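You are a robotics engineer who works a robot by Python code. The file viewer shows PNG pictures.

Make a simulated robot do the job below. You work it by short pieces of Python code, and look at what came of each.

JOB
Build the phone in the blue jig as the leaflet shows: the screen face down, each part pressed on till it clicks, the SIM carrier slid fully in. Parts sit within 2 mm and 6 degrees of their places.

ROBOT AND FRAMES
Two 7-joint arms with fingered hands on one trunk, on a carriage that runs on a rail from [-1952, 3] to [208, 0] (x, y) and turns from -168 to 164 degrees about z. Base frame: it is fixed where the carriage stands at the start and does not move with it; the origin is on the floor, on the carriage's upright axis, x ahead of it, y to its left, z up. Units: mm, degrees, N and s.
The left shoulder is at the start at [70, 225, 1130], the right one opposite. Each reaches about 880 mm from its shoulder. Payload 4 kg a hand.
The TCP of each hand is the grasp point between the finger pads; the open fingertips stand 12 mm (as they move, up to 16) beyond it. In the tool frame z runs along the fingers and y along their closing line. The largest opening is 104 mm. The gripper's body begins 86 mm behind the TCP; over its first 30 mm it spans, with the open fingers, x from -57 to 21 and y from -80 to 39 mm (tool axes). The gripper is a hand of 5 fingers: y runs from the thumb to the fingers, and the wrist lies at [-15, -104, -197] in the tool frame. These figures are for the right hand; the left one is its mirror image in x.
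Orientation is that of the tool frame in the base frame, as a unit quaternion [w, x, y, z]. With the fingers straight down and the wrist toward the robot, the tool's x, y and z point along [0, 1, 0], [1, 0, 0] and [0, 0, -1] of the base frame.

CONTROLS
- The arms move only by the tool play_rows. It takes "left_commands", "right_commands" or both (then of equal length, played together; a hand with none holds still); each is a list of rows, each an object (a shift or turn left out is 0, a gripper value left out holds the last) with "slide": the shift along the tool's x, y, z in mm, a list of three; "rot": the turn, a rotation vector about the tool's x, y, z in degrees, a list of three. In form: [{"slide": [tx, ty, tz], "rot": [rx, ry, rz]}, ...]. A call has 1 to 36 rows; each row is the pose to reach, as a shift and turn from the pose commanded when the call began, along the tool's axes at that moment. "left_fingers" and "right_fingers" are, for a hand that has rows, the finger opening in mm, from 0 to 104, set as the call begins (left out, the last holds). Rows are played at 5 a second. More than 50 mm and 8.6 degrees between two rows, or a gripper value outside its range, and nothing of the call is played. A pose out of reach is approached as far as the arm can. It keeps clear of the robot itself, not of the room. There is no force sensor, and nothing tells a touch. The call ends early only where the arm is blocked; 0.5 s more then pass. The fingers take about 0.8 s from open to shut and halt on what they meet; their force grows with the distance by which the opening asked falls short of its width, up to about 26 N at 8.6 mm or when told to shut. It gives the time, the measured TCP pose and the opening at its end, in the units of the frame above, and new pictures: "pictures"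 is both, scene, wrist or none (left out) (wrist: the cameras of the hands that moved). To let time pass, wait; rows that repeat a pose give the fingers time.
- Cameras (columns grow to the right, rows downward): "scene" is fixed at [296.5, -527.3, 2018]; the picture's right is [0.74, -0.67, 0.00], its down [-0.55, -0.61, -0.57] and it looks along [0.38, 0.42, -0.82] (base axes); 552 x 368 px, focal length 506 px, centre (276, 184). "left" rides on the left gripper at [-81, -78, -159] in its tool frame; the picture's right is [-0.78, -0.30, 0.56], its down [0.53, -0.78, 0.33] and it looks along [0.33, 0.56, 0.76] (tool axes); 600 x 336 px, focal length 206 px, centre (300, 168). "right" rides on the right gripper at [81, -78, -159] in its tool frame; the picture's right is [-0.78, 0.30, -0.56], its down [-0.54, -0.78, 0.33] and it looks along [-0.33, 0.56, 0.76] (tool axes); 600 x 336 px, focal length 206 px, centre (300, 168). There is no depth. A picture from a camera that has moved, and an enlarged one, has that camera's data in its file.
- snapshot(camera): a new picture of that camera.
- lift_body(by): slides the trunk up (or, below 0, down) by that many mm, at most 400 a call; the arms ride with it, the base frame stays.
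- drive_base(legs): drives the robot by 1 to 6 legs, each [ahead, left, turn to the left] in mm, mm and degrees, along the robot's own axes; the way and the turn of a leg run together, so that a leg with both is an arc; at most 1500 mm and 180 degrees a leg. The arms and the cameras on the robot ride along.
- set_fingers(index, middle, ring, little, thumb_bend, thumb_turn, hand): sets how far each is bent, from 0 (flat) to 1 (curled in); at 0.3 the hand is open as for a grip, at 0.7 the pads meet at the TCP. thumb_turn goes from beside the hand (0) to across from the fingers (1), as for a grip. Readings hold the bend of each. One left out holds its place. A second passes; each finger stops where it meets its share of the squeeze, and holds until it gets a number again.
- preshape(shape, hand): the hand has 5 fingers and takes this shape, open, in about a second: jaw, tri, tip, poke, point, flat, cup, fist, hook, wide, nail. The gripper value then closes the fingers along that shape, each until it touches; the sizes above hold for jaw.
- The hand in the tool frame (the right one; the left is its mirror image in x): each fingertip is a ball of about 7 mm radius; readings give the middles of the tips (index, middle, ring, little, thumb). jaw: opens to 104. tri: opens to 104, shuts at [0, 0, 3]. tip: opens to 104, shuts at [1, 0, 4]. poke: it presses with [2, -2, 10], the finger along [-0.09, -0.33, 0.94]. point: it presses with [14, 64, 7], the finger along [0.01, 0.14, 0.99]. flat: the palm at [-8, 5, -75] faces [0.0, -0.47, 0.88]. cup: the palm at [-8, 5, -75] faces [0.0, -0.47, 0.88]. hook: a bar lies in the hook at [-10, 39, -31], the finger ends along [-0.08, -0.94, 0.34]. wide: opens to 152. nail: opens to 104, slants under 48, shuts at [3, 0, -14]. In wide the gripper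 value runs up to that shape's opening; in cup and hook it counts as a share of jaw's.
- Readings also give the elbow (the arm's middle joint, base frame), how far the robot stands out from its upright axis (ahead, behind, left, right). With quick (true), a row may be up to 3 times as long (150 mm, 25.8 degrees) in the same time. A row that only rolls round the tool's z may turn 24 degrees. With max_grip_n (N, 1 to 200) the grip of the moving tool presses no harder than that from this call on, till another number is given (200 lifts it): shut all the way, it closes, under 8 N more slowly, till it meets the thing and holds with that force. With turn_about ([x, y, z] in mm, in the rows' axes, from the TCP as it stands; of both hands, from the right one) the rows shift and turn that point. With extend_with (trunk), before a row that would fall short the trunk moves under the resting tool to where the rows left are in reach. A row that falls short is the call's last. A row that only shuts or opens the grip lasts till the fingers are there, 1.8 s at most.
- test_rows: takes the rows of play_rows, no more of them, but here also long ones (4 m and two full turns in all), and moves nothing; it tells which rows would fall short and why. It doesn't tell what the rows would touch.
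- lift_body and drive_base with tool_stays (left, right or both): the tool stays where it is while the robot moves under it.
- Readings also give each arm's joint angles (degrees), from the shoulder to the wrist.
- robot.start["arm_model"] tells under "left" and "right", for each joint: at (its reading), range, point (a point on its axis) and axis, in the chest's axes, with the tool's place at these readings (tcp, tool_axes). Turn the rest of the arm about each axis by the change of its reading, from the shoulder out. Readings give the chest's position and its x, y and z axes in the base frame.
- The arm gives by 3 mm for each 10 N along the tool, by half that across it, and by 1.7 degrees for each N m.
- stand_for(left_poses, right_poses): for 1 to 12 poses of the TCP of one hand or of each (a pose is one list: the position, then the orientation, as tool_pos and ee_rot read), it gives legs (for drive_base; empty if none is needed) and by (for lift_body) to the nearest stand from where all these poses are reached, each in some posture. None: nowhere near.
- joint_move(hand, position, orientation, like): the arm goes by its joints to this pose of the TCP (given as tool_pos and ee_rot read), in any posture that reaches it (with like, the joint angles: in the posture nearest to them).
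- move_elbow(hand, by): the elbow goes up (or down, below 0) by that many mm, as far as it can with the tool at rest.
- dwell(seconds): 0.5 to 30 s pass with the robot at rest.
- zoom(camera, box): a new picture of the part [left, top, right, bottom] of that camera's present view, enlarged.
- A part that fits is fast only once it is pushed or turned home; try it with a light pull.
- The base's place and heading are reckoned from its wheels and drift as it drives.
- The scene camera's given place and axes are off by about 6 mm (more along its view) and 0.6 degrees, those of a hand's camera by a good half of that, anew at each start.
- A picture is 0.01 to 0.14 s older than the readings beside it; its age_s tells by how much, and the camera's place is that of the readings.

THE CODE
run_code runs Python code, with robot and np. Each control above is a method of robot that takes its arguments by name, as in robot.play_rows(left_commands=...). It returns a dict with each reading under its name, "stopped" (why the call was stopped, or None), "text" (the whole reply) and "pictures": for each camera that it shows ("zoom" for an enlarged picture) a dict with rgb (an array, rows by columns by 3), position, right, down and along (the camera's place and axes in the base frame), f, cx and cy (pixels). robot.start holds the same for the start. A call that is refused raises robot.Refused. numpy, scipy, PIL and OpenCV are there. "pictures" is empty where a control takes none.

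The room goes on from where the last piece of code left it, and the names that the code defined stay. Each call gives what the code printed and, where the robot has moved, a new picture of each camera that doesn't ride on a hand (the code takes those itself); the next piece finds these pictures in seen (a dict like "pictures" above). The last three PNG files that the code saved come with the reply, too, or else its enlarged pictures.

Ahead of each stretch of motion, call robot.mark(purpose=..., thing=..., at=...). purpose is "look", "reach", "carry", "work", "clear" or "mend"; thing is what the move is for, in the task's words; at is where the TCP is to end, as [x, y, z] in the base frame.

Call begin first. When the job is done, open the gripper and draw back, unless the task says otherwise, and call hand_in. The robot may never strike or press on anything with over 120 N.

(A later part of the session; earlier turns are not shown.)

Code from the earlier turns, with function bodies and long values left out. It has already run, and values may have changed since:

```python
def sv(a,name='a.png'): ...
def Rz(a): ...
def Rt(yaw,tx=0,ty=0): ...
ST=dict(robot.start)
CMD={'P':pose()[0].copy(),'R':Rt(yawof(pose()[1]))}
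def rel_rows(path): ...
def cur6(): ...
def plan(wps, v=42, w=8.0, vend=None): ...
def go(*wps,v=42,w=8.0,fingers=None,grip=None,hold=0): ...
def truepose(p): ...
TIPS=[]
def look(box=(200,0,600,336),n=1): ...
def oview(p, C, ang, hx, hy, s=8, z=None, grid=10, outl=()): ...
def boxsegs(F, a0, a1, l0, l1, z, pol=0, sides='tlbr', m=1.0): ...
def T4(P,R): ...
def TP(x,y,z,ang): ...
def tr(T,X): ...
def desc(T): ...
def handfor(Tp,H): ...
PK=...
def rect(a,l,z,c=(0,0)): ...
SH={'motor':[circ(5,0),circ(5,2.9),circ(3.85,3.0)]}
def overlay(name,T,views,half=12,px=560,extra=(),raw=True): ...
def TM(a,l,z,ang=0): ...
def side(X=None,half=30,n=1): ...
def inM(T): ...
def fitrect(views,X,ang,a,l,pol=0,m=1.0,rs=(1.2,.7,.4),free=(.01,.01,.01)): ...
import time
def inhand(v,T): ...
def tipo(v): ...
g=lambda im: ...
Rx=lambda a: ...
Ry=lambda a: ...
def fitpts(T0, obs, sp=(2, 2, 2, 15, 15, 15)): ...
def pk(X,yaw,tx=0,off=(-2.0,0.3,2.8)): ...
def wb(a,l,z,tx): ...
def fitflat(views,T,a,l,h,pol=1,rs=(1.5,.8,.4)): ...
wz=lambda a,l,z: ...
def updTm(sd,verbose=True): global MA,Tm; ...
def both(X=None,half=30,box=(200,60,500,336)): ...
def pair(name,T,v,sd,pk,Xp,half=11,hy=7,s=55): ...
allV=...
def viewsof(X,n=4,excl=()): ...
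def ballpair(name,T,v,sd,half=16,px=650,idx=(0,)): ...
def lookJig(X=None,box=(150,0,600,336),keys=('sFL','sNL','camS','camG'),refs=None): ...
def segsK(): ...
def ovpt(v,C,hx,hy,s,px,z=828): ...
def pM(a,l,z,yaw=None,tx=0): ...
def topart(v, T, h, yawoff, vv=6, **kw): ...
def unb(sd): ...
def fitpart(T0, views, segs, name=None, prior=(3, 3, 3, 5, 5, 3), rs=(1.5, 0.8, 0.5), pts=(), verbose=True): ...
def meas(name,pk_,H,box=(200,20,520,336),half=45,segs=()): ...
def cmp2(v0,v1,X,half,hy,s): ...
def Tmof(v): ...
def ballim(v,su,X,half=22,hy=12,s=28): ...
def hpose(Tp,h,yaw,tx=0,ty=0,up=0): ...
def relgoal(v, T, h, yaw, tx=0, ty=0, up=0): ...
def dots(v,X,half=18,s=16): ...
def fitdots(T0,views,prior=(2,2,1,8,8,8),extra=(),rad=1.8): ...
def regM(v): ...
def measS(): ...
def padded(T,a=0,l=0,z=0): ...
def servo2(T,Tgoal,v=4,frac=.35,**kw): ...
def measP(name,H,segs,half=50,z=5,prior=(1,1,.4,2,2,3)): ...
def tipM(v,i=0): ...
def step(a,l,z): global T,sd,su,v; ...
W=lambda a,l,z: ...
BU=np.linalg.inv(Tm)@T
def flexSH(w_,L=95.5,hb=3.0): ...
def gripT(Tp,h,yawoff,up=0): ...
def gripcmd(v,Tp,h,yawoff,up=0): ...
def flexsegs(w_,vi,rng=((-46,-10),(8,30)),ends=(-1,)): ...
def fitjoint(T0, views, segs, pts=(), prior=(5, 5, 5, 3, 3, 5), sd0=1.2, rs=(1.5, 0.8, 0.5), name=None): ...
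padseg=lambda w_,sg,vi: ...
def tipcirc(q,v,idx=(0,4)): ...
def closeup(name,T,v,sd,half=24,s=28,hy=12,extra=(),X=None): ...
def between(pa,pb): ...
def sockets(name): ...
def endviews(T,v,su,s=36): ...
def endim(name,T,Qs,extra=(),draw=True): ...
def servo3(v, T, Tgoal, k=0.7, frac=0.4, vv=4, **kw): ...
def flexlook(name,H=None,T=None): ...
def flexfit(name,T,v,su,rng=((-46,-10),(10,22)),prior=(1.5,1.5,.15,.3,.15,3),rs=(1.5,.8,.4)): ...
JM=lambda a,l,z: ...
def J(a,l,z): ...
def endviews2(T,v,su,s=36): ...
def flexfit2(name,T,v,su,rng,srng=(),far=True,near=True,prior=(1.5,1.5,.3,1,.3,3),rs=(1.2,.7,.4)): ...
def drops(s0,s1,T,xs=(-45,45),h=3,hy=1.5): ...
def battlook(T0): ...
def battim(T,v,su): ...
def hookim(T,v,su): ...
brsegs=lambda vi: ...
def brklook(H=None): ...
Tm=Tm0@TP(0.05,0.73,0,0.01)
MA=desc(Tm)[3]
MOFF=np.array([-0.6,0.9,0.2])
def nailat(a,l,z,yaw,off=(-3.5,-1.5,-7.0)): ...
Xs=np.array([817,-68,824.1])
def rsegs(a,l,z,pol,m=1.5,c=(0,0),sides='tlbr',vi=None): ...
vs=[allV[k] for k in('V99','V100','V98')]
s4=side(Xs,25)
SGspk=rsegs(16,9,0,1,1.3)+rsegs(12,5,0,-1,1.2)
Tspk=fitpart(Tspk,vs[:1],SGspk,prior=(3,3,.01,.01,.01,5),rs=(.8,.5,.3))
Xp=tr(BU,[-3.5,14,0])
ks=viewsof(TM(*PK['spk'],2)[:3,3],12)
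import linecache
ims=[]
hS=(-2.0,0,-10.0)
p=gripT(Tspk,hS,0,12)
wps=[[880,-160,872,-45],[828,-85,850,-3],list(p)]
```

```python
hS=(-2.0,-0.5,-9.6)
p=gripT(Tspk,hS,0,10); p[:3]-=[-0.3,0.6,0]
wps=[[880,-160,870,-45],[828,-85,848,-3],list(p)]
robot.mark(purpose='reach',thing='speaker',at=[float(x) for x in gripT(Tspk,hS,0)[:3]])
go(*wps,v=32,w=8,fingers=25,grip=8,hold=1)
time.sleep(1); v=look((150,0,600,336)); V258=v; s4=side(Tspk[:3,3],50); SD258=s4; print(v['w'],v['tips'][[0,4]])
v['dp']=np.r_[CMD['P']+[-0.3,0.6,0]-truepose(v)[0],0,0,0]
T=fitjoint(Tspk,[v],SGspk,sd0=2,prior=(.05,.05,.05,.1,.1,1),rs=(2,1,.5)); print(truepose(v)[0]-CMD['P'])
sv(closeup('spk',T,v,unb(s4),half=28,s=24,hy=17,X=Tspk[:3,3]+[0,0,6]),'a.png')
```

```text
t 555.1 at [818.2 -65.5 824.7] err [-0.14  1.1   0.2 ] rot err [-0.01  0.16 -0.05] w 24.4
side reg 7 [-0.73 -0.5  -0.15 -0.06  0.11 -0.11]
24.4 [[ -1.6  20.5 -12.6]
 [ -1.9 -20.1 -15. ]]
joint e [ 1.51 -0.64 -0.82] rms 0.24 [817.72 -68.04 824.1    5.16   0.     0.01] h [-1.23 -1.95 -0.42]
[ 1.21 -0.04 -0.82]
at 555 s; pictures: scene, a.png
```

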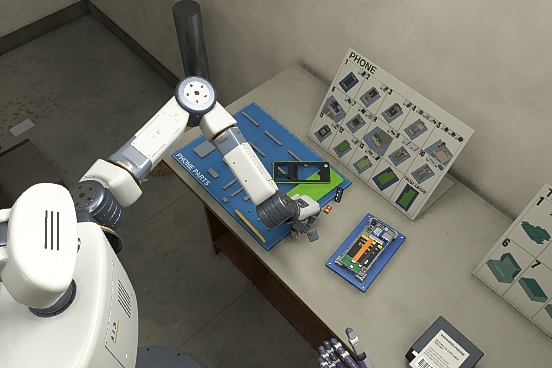

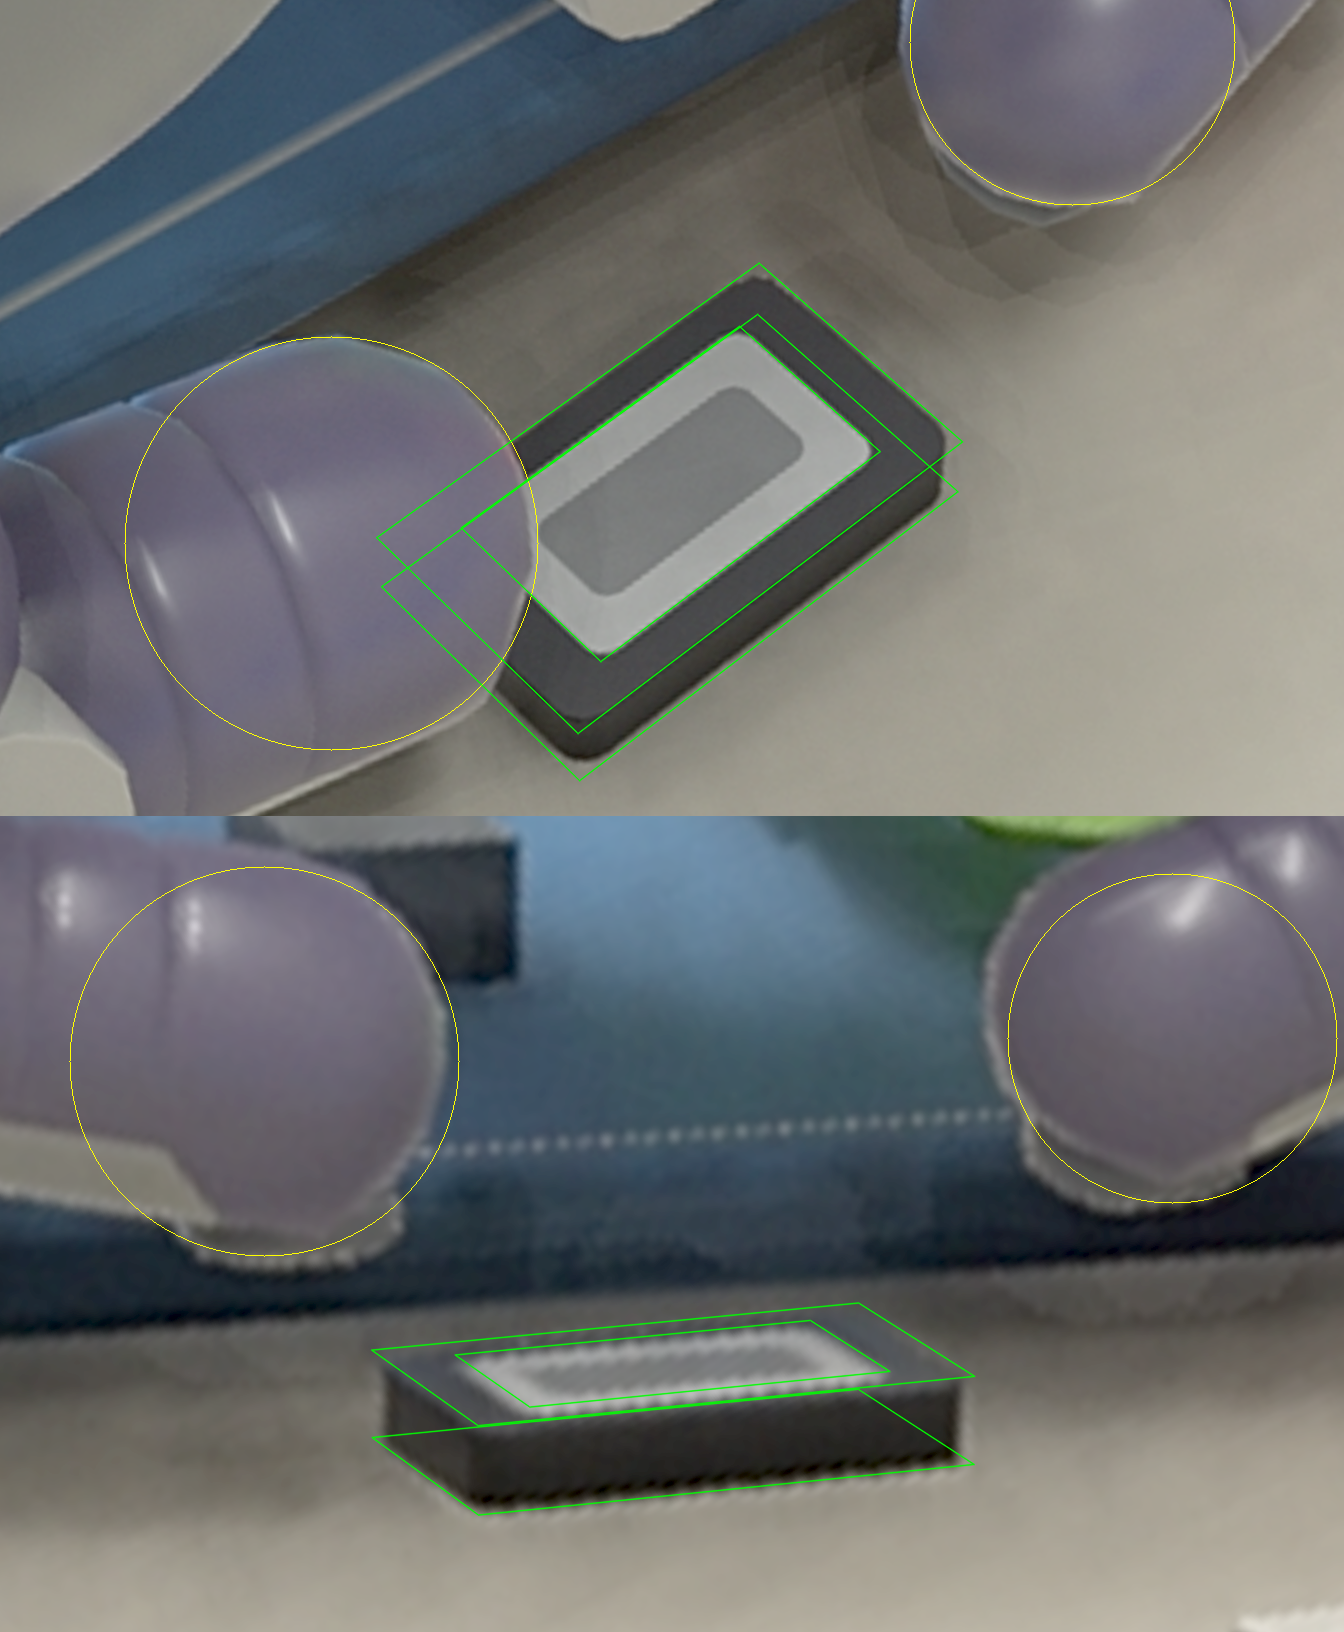

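```python
c=cur6(); go(list(c+[-0.4,0.2,-5,0,0,0]),list(c+[-0.6,0.3,-9.9,0,0,0]),v=4)
time.sleep(1); v=look((150,0,600,336)); V259=v; s4=side(Tspk[:3,3],50); SD259=s4; print(v['w'],v['tips'][[0,4]])
v['dp']=np.r_[CMD['P']+[0.4,0.4,0]-truepose(v)[0],0,0,0]
T=fitjoint(Tspk,[v],SGspk,sd0=.6,prior=(.05,.05,.05,.1,.1,1),rs=(2,1,.5)); print(truepose(v)[0]-CMD['P'])
sv(closeup('spk',T,v,unb(s4),half=28,s=22,hy=15,X=Tspk[:3,3]+[0,0,3]),'a.png')
```

```text
t 556.2 at [817.4 -66.1 814.8] err [-0.34  0.2   0.2 ] rot err [-0.01  0.16 -0.21] w 24.4
side reg 7 [-0.81 -0.61  0.02 -0.06  0.1  -0.1 ]
24.4 [[ -1.6  20.5 -12.6]
 [ -1.9 -20.1 -15. ]]
joint e [ 0.03  0.25 -0.  ] rms 0.15 [817.72 -68.04 824.1    5.16   0.     0.01] h [-2.34 -0.68 -9.5 ]
[ 0.43  0.65 -0.  ]
at 556 s; pictures: scene, a.png
```

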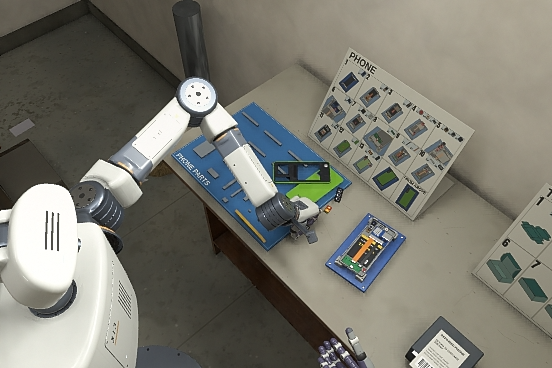

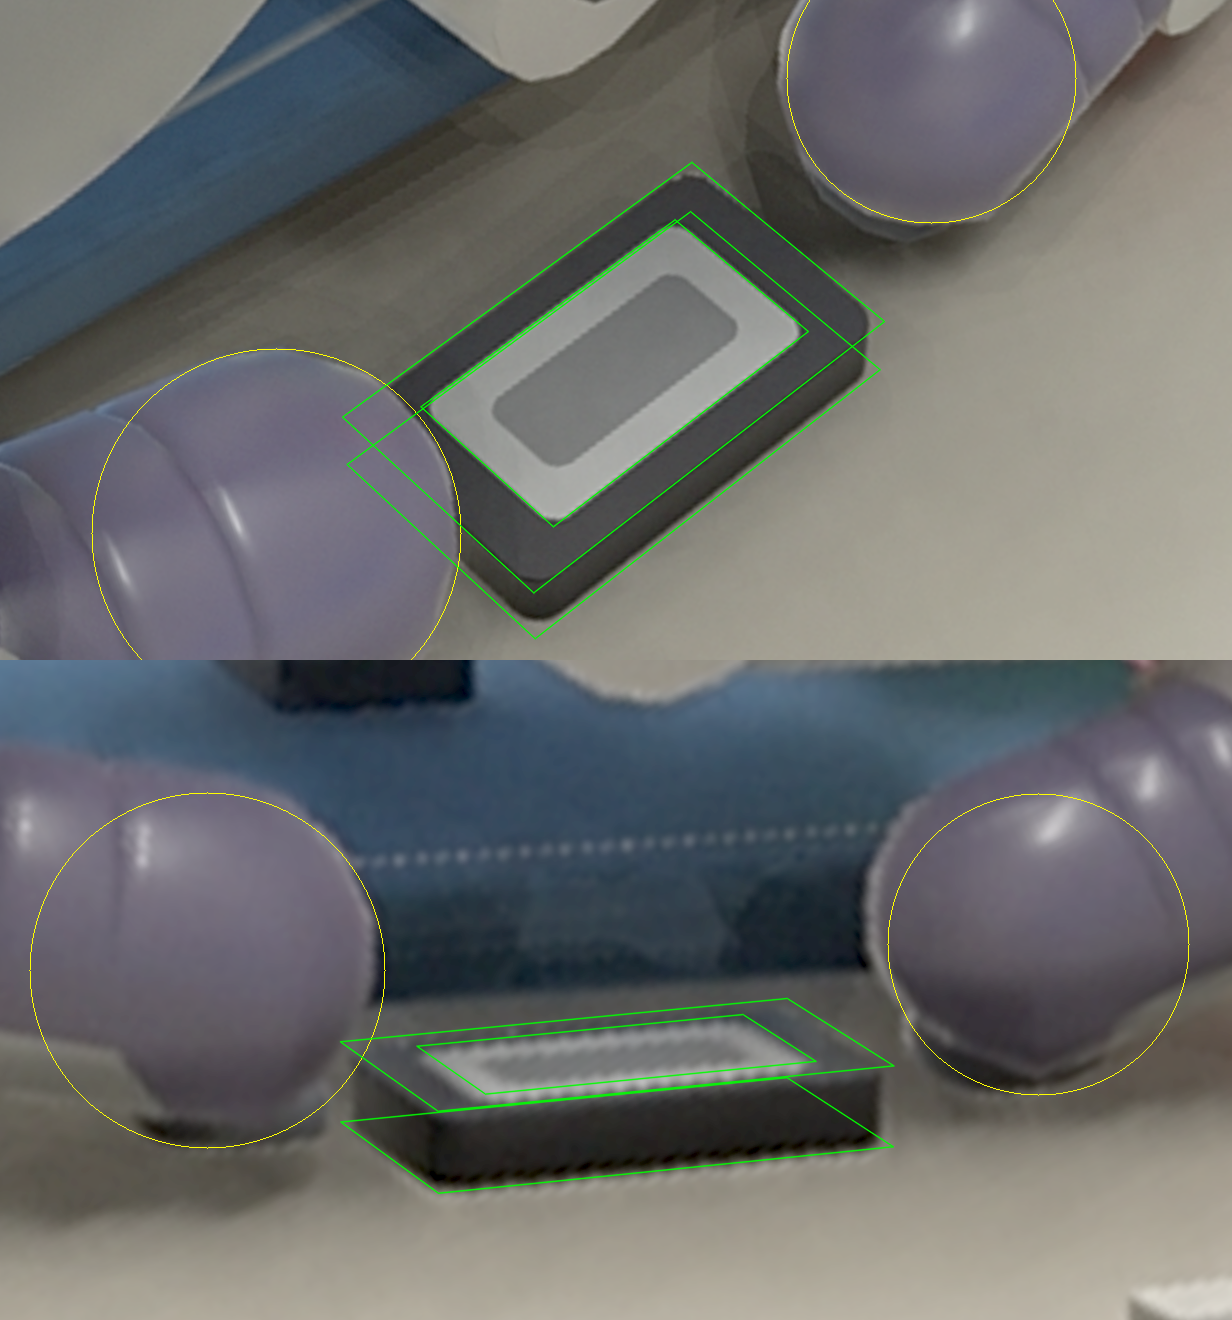

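```python
offS=truepose(v)[0]-CMD['P']+[-0.3,0.2,0.4]
c=cur6(); go(list(c+[0.2,-0.3,-0.7,0,0,0]),v=2,fingers=0,grip=7.5,hold=4)
time.sleep(1); v=look((150,0,600,336)); V260=v; s4=side(Tspk[:3,3],50); SD260=s4; print(v['w'],v['tips'][[0,4]])
v['dp']=np.r_[CMD['P']+offS-truepose(v)[0],0,0,0]
SPS=rsegs(16,9,0,1,1.3,vi=0)+rsegs(12,5,0,-1,1.2,vi=0)+rsegs(16,9,0,1,1.3,vi=1)
T=fitjoint(Tspk,[v,unb(s4)],SPS,sd0=.6,prior=(2,2,.2,2,2,4),rs=(2,1,.5)); print(truepose(v)[0]-CMD['P'])
sv(closeup('spk',T,v,unb(s4),half=28,s=22,hy=15,X=Tspk[:3,3]+[0,0,3]),'a.png')
```

```text
t 558.1 at [817.4 -66.1 815. ] err [-0.54  0.5   1.1 ] rot err [-0.01  0.16 -0.21] w 16.0
side reg 7 [-0.83 -0.41 -0.03 -0.06  0.1  -0.1 ]
16.0 [[ -2.7  15.6 -12.6]
 [ -3.2 -17.1 -14.9]]
joint e [-0.19 -0.37  0.32] rms 0.43 [817.57 -68.87 823.89   7.54  -0.35   2.  ] h [-2.72 -0.57 -9.27]
[-0.06  0.48  0.72]
at 558 s; pictures: scene, a.png
```

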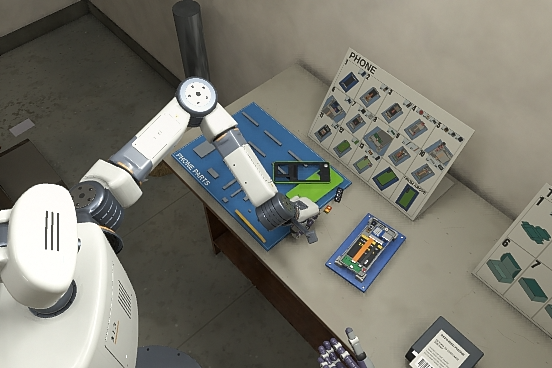

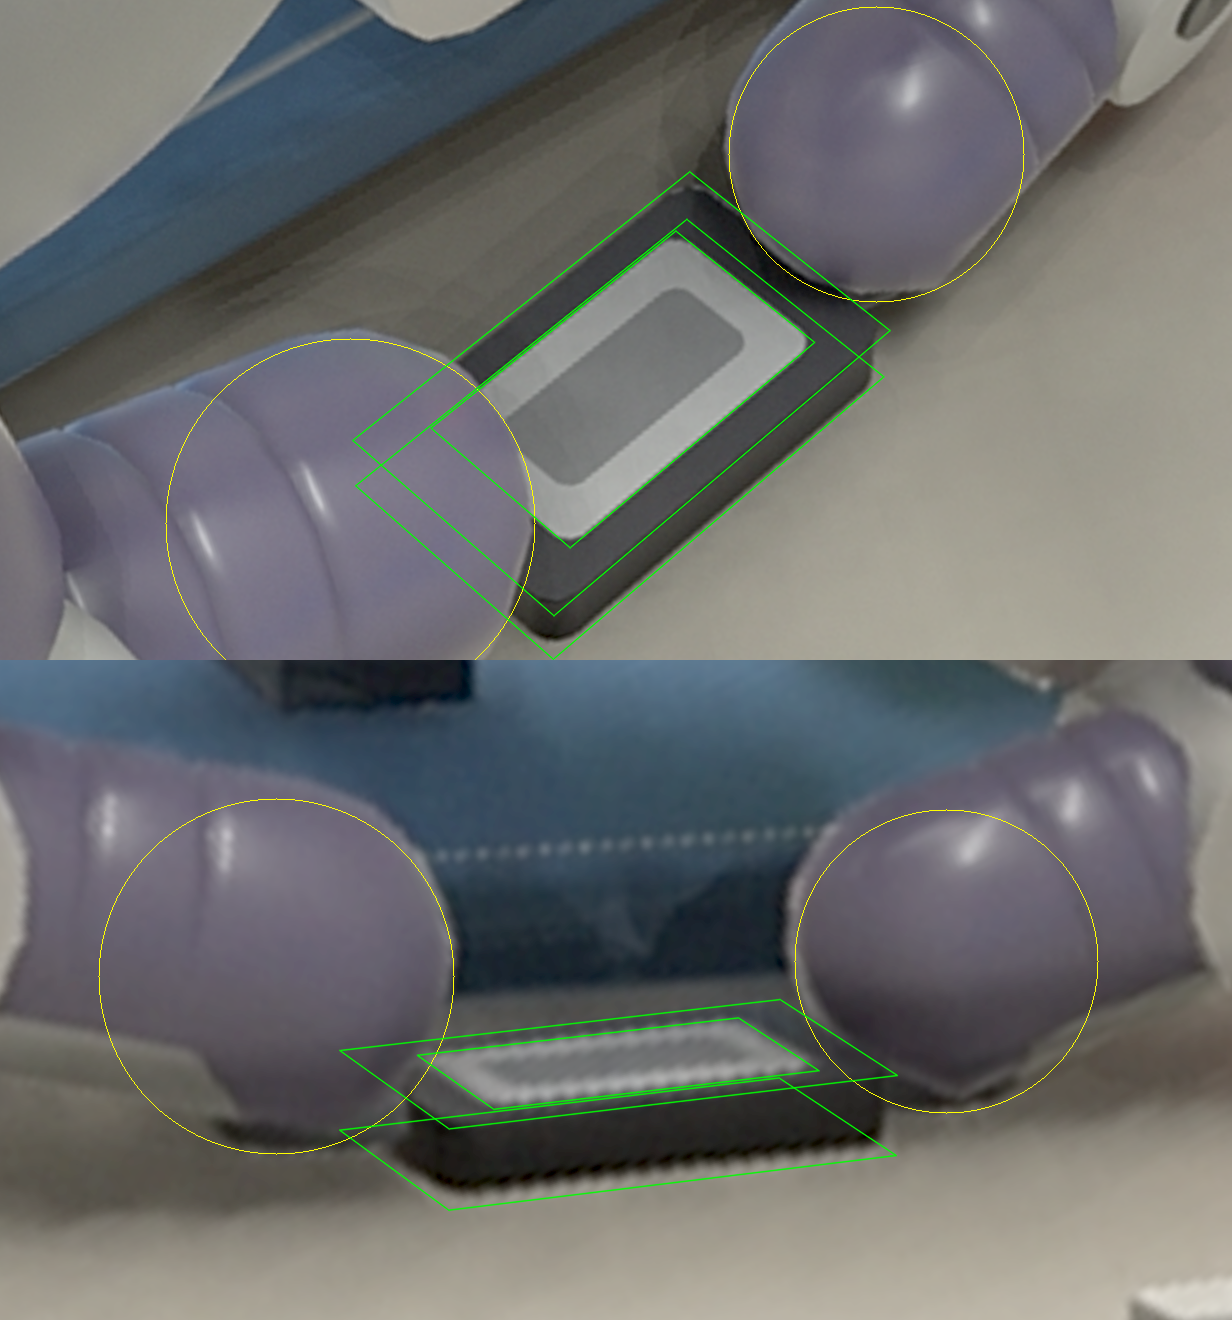

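```python
H=inhand(v,T); angS=-90+inM(Tm@BU)[3]; print(angS)
goal=handfor(TM(*PK['spk'],14.5,angS),H); goal[:3]-=MOFF; goal[4:]=0; print(goal)
c=cur6()
wps=[list(c+[0,-3,22,-6,0,0]),[816,-130,853,-45],list(goal)]
t_=robot.test_rows(left_commands=rel_rows(plan(wps,18,6)))['text']; print(t_)
robot.mark(purpose='carry',thing='speaker',at=[float(x) for x in TM(*PK['spk'],-3)[:3,3]])
go(list(c+[0,0,3,0,0,0]),list(c+[0,-0.5,9,0,0,0]),v=4)
time.sleep(1); v=look((200,60,520,336)); V261=v; s4=side(Tspk[:3,3],50); print(v['w'],v['tips'][[0,4]])
v['dp']=np.r_[CMD['P']+offS-truepose(v)[0],0,0,0]
T=fitjoint(T4(*truepose(v))@H,[v,unb(s4)],SPS,sd0=.6,prior=(2,2,2,4,4,4),rs=(2,1,.5)); print(truepose(v)[0]-CMD['P'])
sv(closeup('spk',T,v,unb(s4),half=28,s=22,hy=15,X=T[:3,3]+[0,0,3]),'a.png')
```

```text
-90.20909771511671
[ 818.01 -220.04  854.44  -84.34    0.      0.  ]
every row is in reach
left fingertips at the last pose, as now bent (base frame): [[816.0, -235.0, 868.0], [826.0, -216.0, 912.0], [842.0, -211.0, 919.0], [854.0, -209.0, 925.0], [813.0, -203.0, 870.0]]
t 559.2 at [818.7 -67.2 823.8] err [ 0.76 -0.1   0.9 ] rot err [-0.01  0.16 -0.21] w 15.6
side reg 7 [-0.74 -0.43 -0.06 -0.06  0.11 -0.09]
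15.6 [[ -2.7  15.6 -12.6]
 [ -1.9 -16.9 -13.9]]
joint e [ 0.2  -0.3  -0.12] rms 0.38 [817.95 -67.91 830.55   4.08  -2.6    3.42] h [-1.33 -0.45 -7.38]
[0.33 0.55 0.27]
at 559 s; pictures: scene, a.png
```

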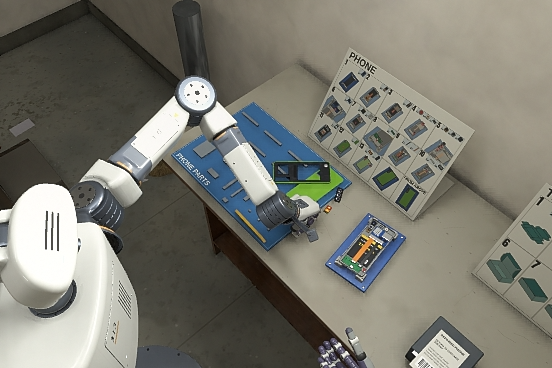

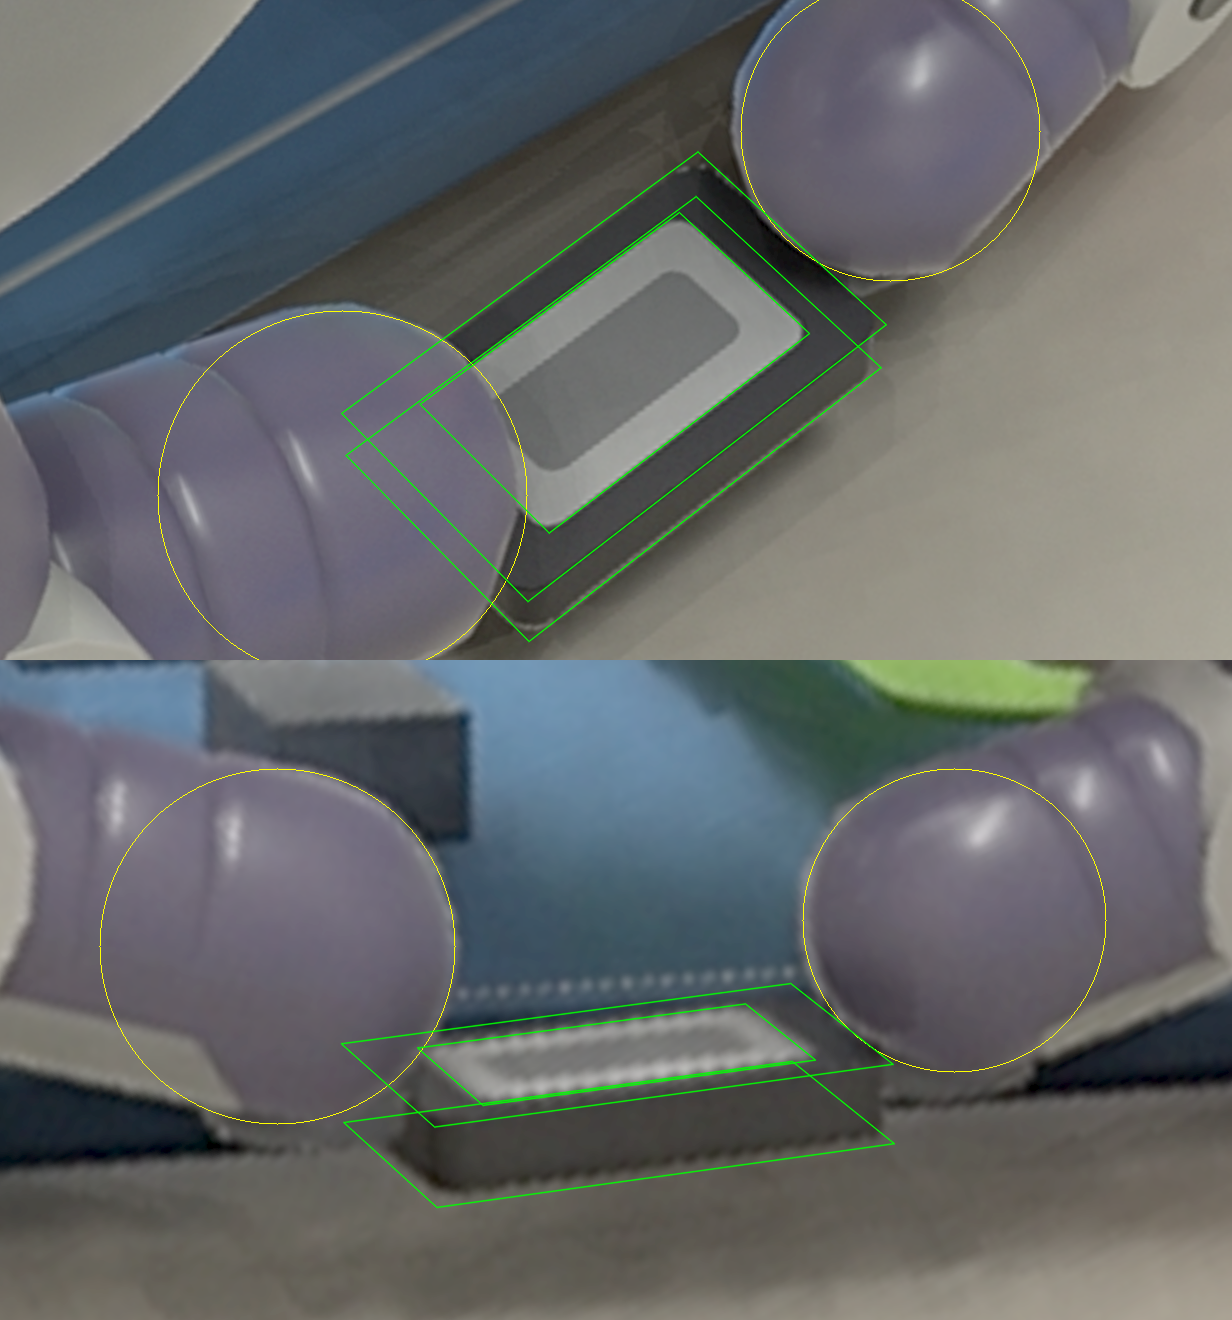

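```python
H=inhand(v,T)
goal=handfor(TM(*PK['spk'],13,angS),T4(H[:3,3],Rt(5.16).T@Rz(4.6))); goal[:3]-=MOFF; goal[4:]=0; print(goal)
wps=[[818,-100,836,-18],[816,-150,853,-55],list(goal)]
go(*wps,v=16,w=6)
def spklook(H=None):
    v,sd=both(TM(*PK['spk'],8)[:3,3],40,box=(200,0,520,336)); su=unb(sd)
    return v,sd,su,(None if H is None else T4(*truepose(v))@H)
v,sd,su,T=spklook(H); V262=v; SD262=sd; print(v['w'],inM(T))
T=fitpart(T,[v,su],SPS,None,prior=(2,2,2,4,4,4),rs=(2,1,.5)); print(inM(T),inhand(v,T)[:3,3])
PKS=lambda:[tr(TM(*PK['spk'],1.9,angS),rect(22.7,13.7,0))]
sv(closeup('spk',T,v,su,half=26,s=24,hy=16,X=T[:3,3]+[0,0,-3],extra=PKS()),'a.png')
```

```text
[ 816.96 -220.02  854.93  -81.18    0.      0.  ]
t 562.8 at [ 817.7 -218.7  856.7] err [0.74 1.32 1.77] rot err [0.11 0.01 0.01] w 15.6
side reg 6 [-1.03  0.33 -0.55 -0.04  0.07 -0.21]
phone shift [ 0.89 -0.78 -0.01] n 19 rms 0.07
regM pts 3 inl 60 dp [-1.23 -0.87 -0.55 -0.01  0.16 -0.01] true [ 816.47 -219.57  856.15] -cmd [-0.49  0.45  1.23]
15.6 [-70.1   18.05  14.03 -90.48  -2.6    3.38]
fitpart [] edges 11 rms 0.55 sd [0.03 0.04 0.03 0.24 0.45 0.44]
[-70.67  17.83  13.97 -87.63  -0.05   6.19] [-1.9  -0.24 -7.32]
at 563 s; pictures: scene, a.png
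```

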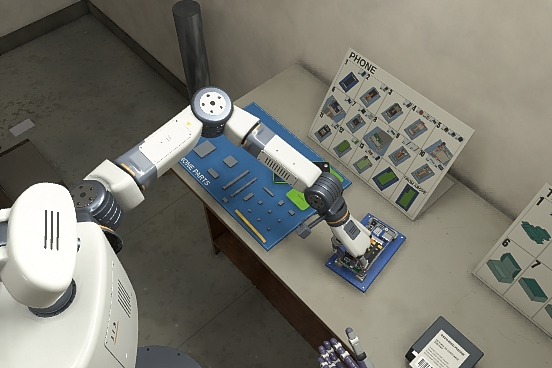

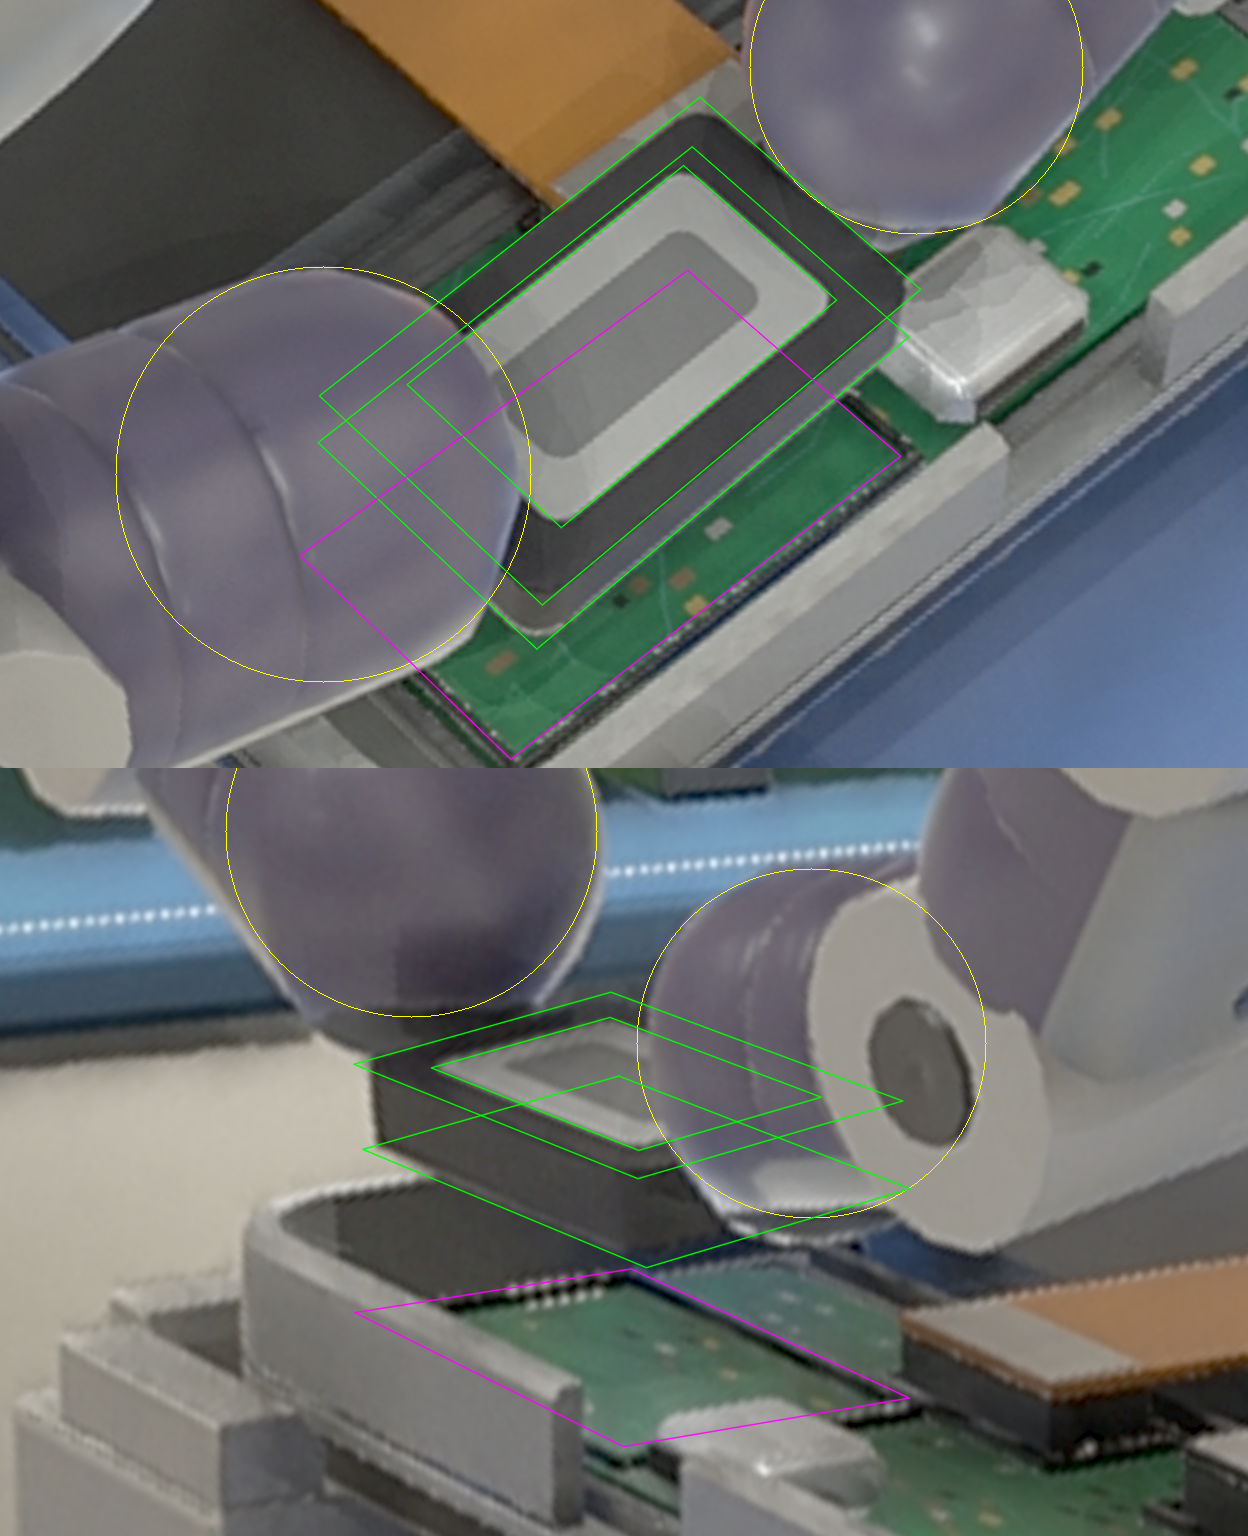

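```python
H=inhand(v,T); m=inM(T)
keep=lambda m:T4([0,0,0],Ry(m[4])@Rx(m[5]))
servo3(v,T,TM(*PK['spk'],7.6,angS)@keep(m),k=.85,vv=2.5,hold=1)
v,sd,su,T=spklook(H); V263=v; SD263=sd; print(v['w'],inM(T))
T=fitpart(T,[v,su],SPS,None,prior=(2,2,2,4,4,4),rs=(1.2,.8,.5)); print(inM(T),inhand(v,T)[:3,3])
sv(closeup('spk',T,v,su,half=22,s=28,hy=13,X=T[:3,3]+[0,0,-1],extra=PKS()),'a.png')
```

```text
t 563.9 at [ 817.9 -220.7  849.3] err [ 0.36 -1.   -0.13] rot err [ 0.11  0.13 -0.05] w 15.6
side reg 6 [-0.92  0.29 -0.5  -0.03  0.08 -0.18]
phone shift [ 0.86 -0.81  0.01] n 16 rms 0.08
regM pts 3 inl 60 dp [-0.46  1.52  1.06 -0.01  0.07 -0.01] true [ 817.44 -219.18  850.36] -cmd [-0.11  0.52  0.92]
15.6 [-69.59  18.23   8.17 -90.3   -0.04   6.16]
fitpart [] edges 12 rms 0.67 sd [0.04 0.04 0.05 0.37 0.54 0.45]
[-69.62  18.3    8.22 -90.72  -0.33   6.69] [-1.94 -0.3  -7.37]
at 564 s; pictures: scene, a.png
```

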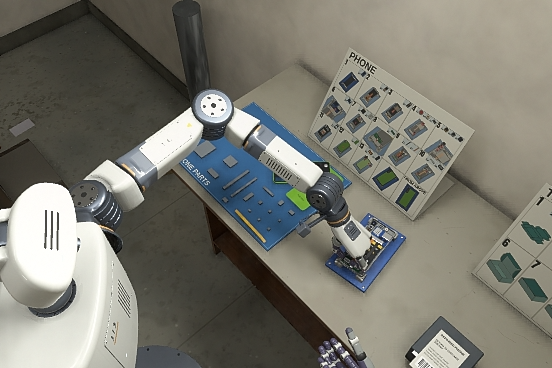

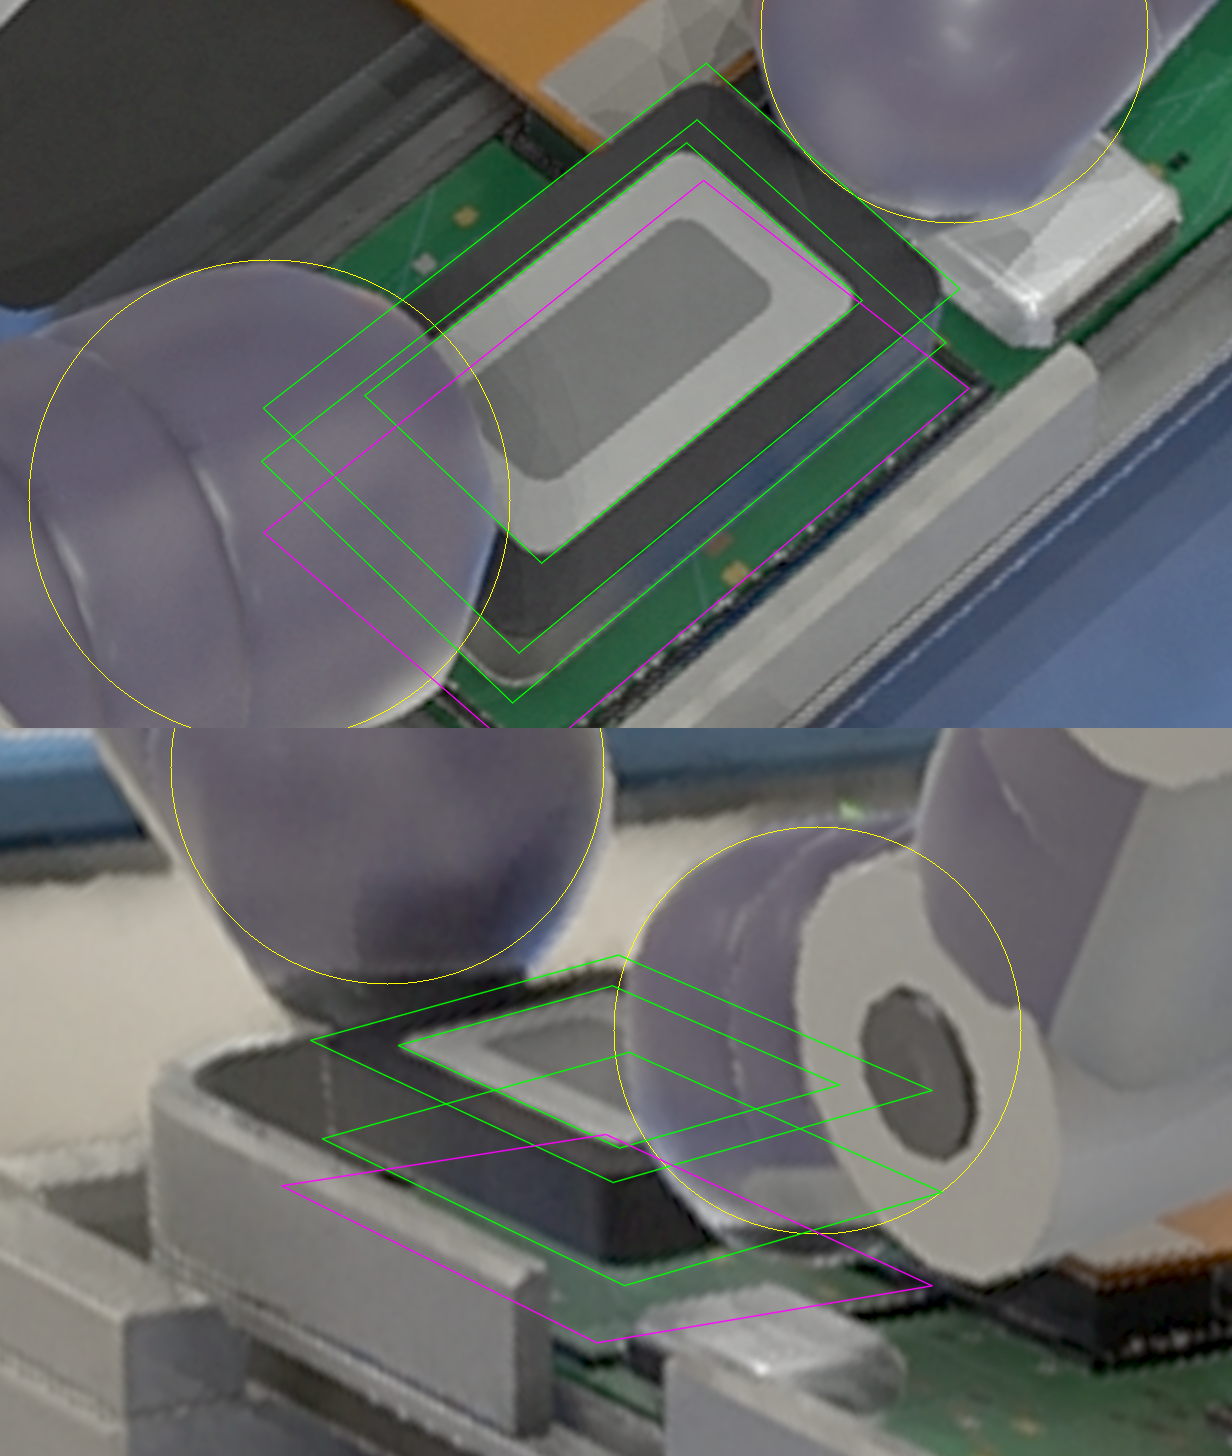

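```python
H=inhand(v,T); m=inM(T)
servo3(v,T,TM(PK['spk'][0]-0.05,PK['spk'][1],6.0,angS)@keep(m),k=.6,vv=1.5,hold=1)
v,sd,su,T=spklook(H); V264=v; SD264=sd; print(v['w'],inM(T))
T=fitpart(T,[v,su],SPS,None,prior=(2,2,2,4,4,4),rs=(1.2,.8,.5)); print(inM(T),inhand(v,T)[:3,3])
SH['spk']=[rect(22,13,0),rect(16,9,0),rect(22,13,-3.5)]
sv(closeup('spk',T,v,su,half=22,s=28,hy=13,X=T[:3,3]+[0,0,-1],extra=PKS()),'a.png')
```

```text
t 564.6 at [ 817.4 -219.1  847.2] err [ 0.08  0.62 -0.44] rot err [-0.13  0.23 -0.1 ] w 15.5
side reg 6 [-1.09  0.41 -0.41 -0.03  0.06 -0.19]
phone shift [ 0.88 -0.8   0.01] n 16 rms 0.08
regM pts 3 inl 58 dp [-0.26  0.01  1.11  0.19 -0.03 -0.04] true [ 817.14 -219.09  848.31] -cmd [-0.18  0.63  0.67]
15.5 [-69.92  18.4    6.18 -90.28  -0.38   6.69]
fitpart [] edges 11 rms 0.65 sd [0.04 0.05 0.04 0.33 0.48 0.49]
[-69.57  17.94   6.21 -90.19   2.67   4.38] [-1.58  0.14 -7.4 ]
at 565 s; pictures: scene, a.png
```

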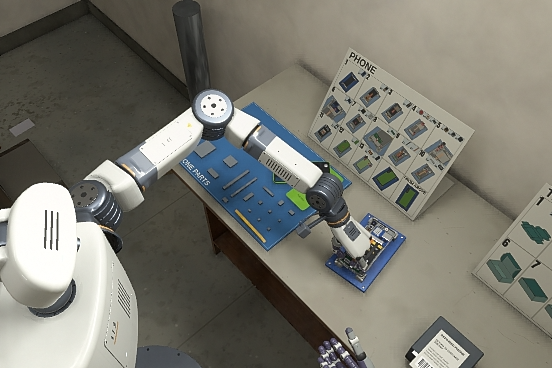

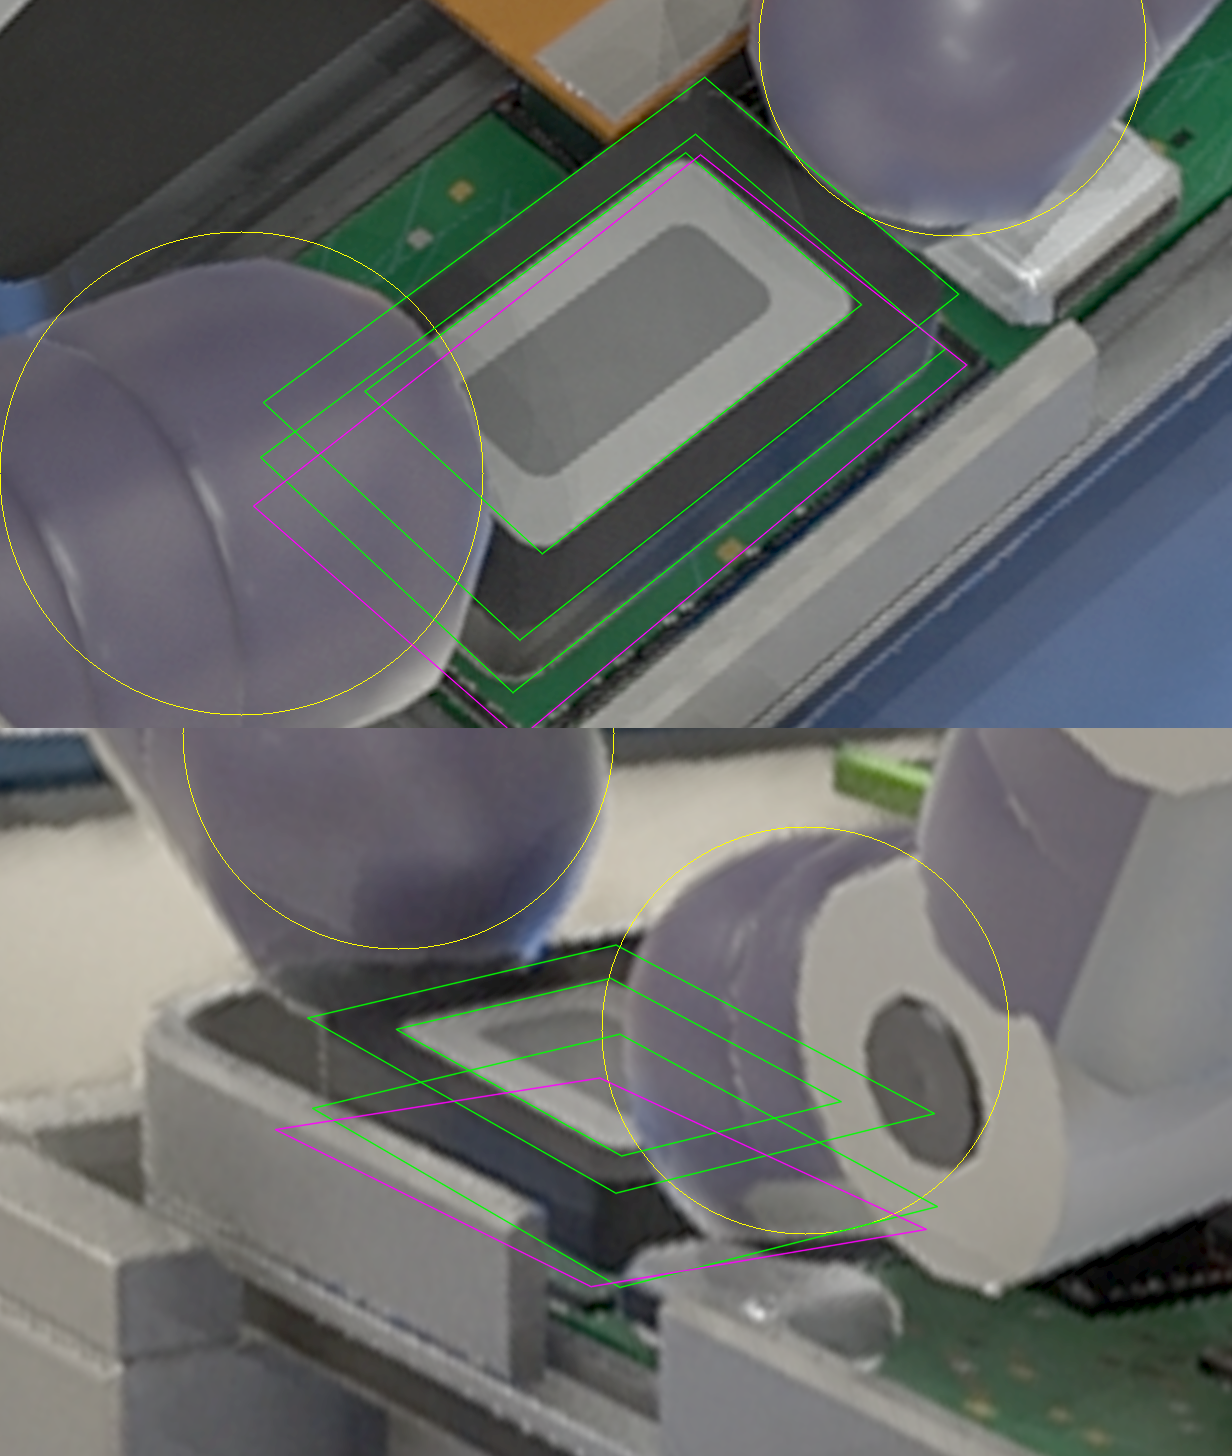

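```python
H=inhand(v,T); c=cur6()
go(list(c+JM(-0.65,0.8,0.1)),v=1,grip=5,hold=1)
v,sd,su,T=spklook(H); V265=v; SD265=sd; print(v['w'],inM(T))
T=fitpart(T,[v,su],SPS,None,prior=(2,2,2,4,4,4),rs=(1.2,.8,.5)); print(inM(T),inhand(v,T)[:3,3])
sv(closeup('spk',T,v,su,half=22,s=28,hy=13,X=T[:3,3]+[0,0,-1],extra=PKS()),'a.png')
```

```text
t 565.3 at [ 816.2 -219.6  847.3] err [-0.36 -0.57 -0.44] rot err [-0.13  0.23  0.01] w 15.4
side reg 6 [-0.97  0.18 -0.4  -0.04  0.08 -0.17]
phone shift [ 0.83 -0.76 -0.03] n 16 rms 0.08
regM pts 3 inl 58 dp [ 0.03  0.99  1.1   0.17 -0.04 -0.08] true [ 816.23 -218.61  848.4 ] -cmd [-0.32  0.42  0.66]
15.4 [-70.37  18.47   6.3  -90.07   2.65   4.39]
fitpart [] edges 12 rms 0.69 sd [0.03 0.04 0.03 0.27 0.49 0.46]
[-69.92  18.51   6.14 -91.53   3.77   4.34] [-1.14  0.09 -7.24]
at 565 s; pictures: scene, a.png
```

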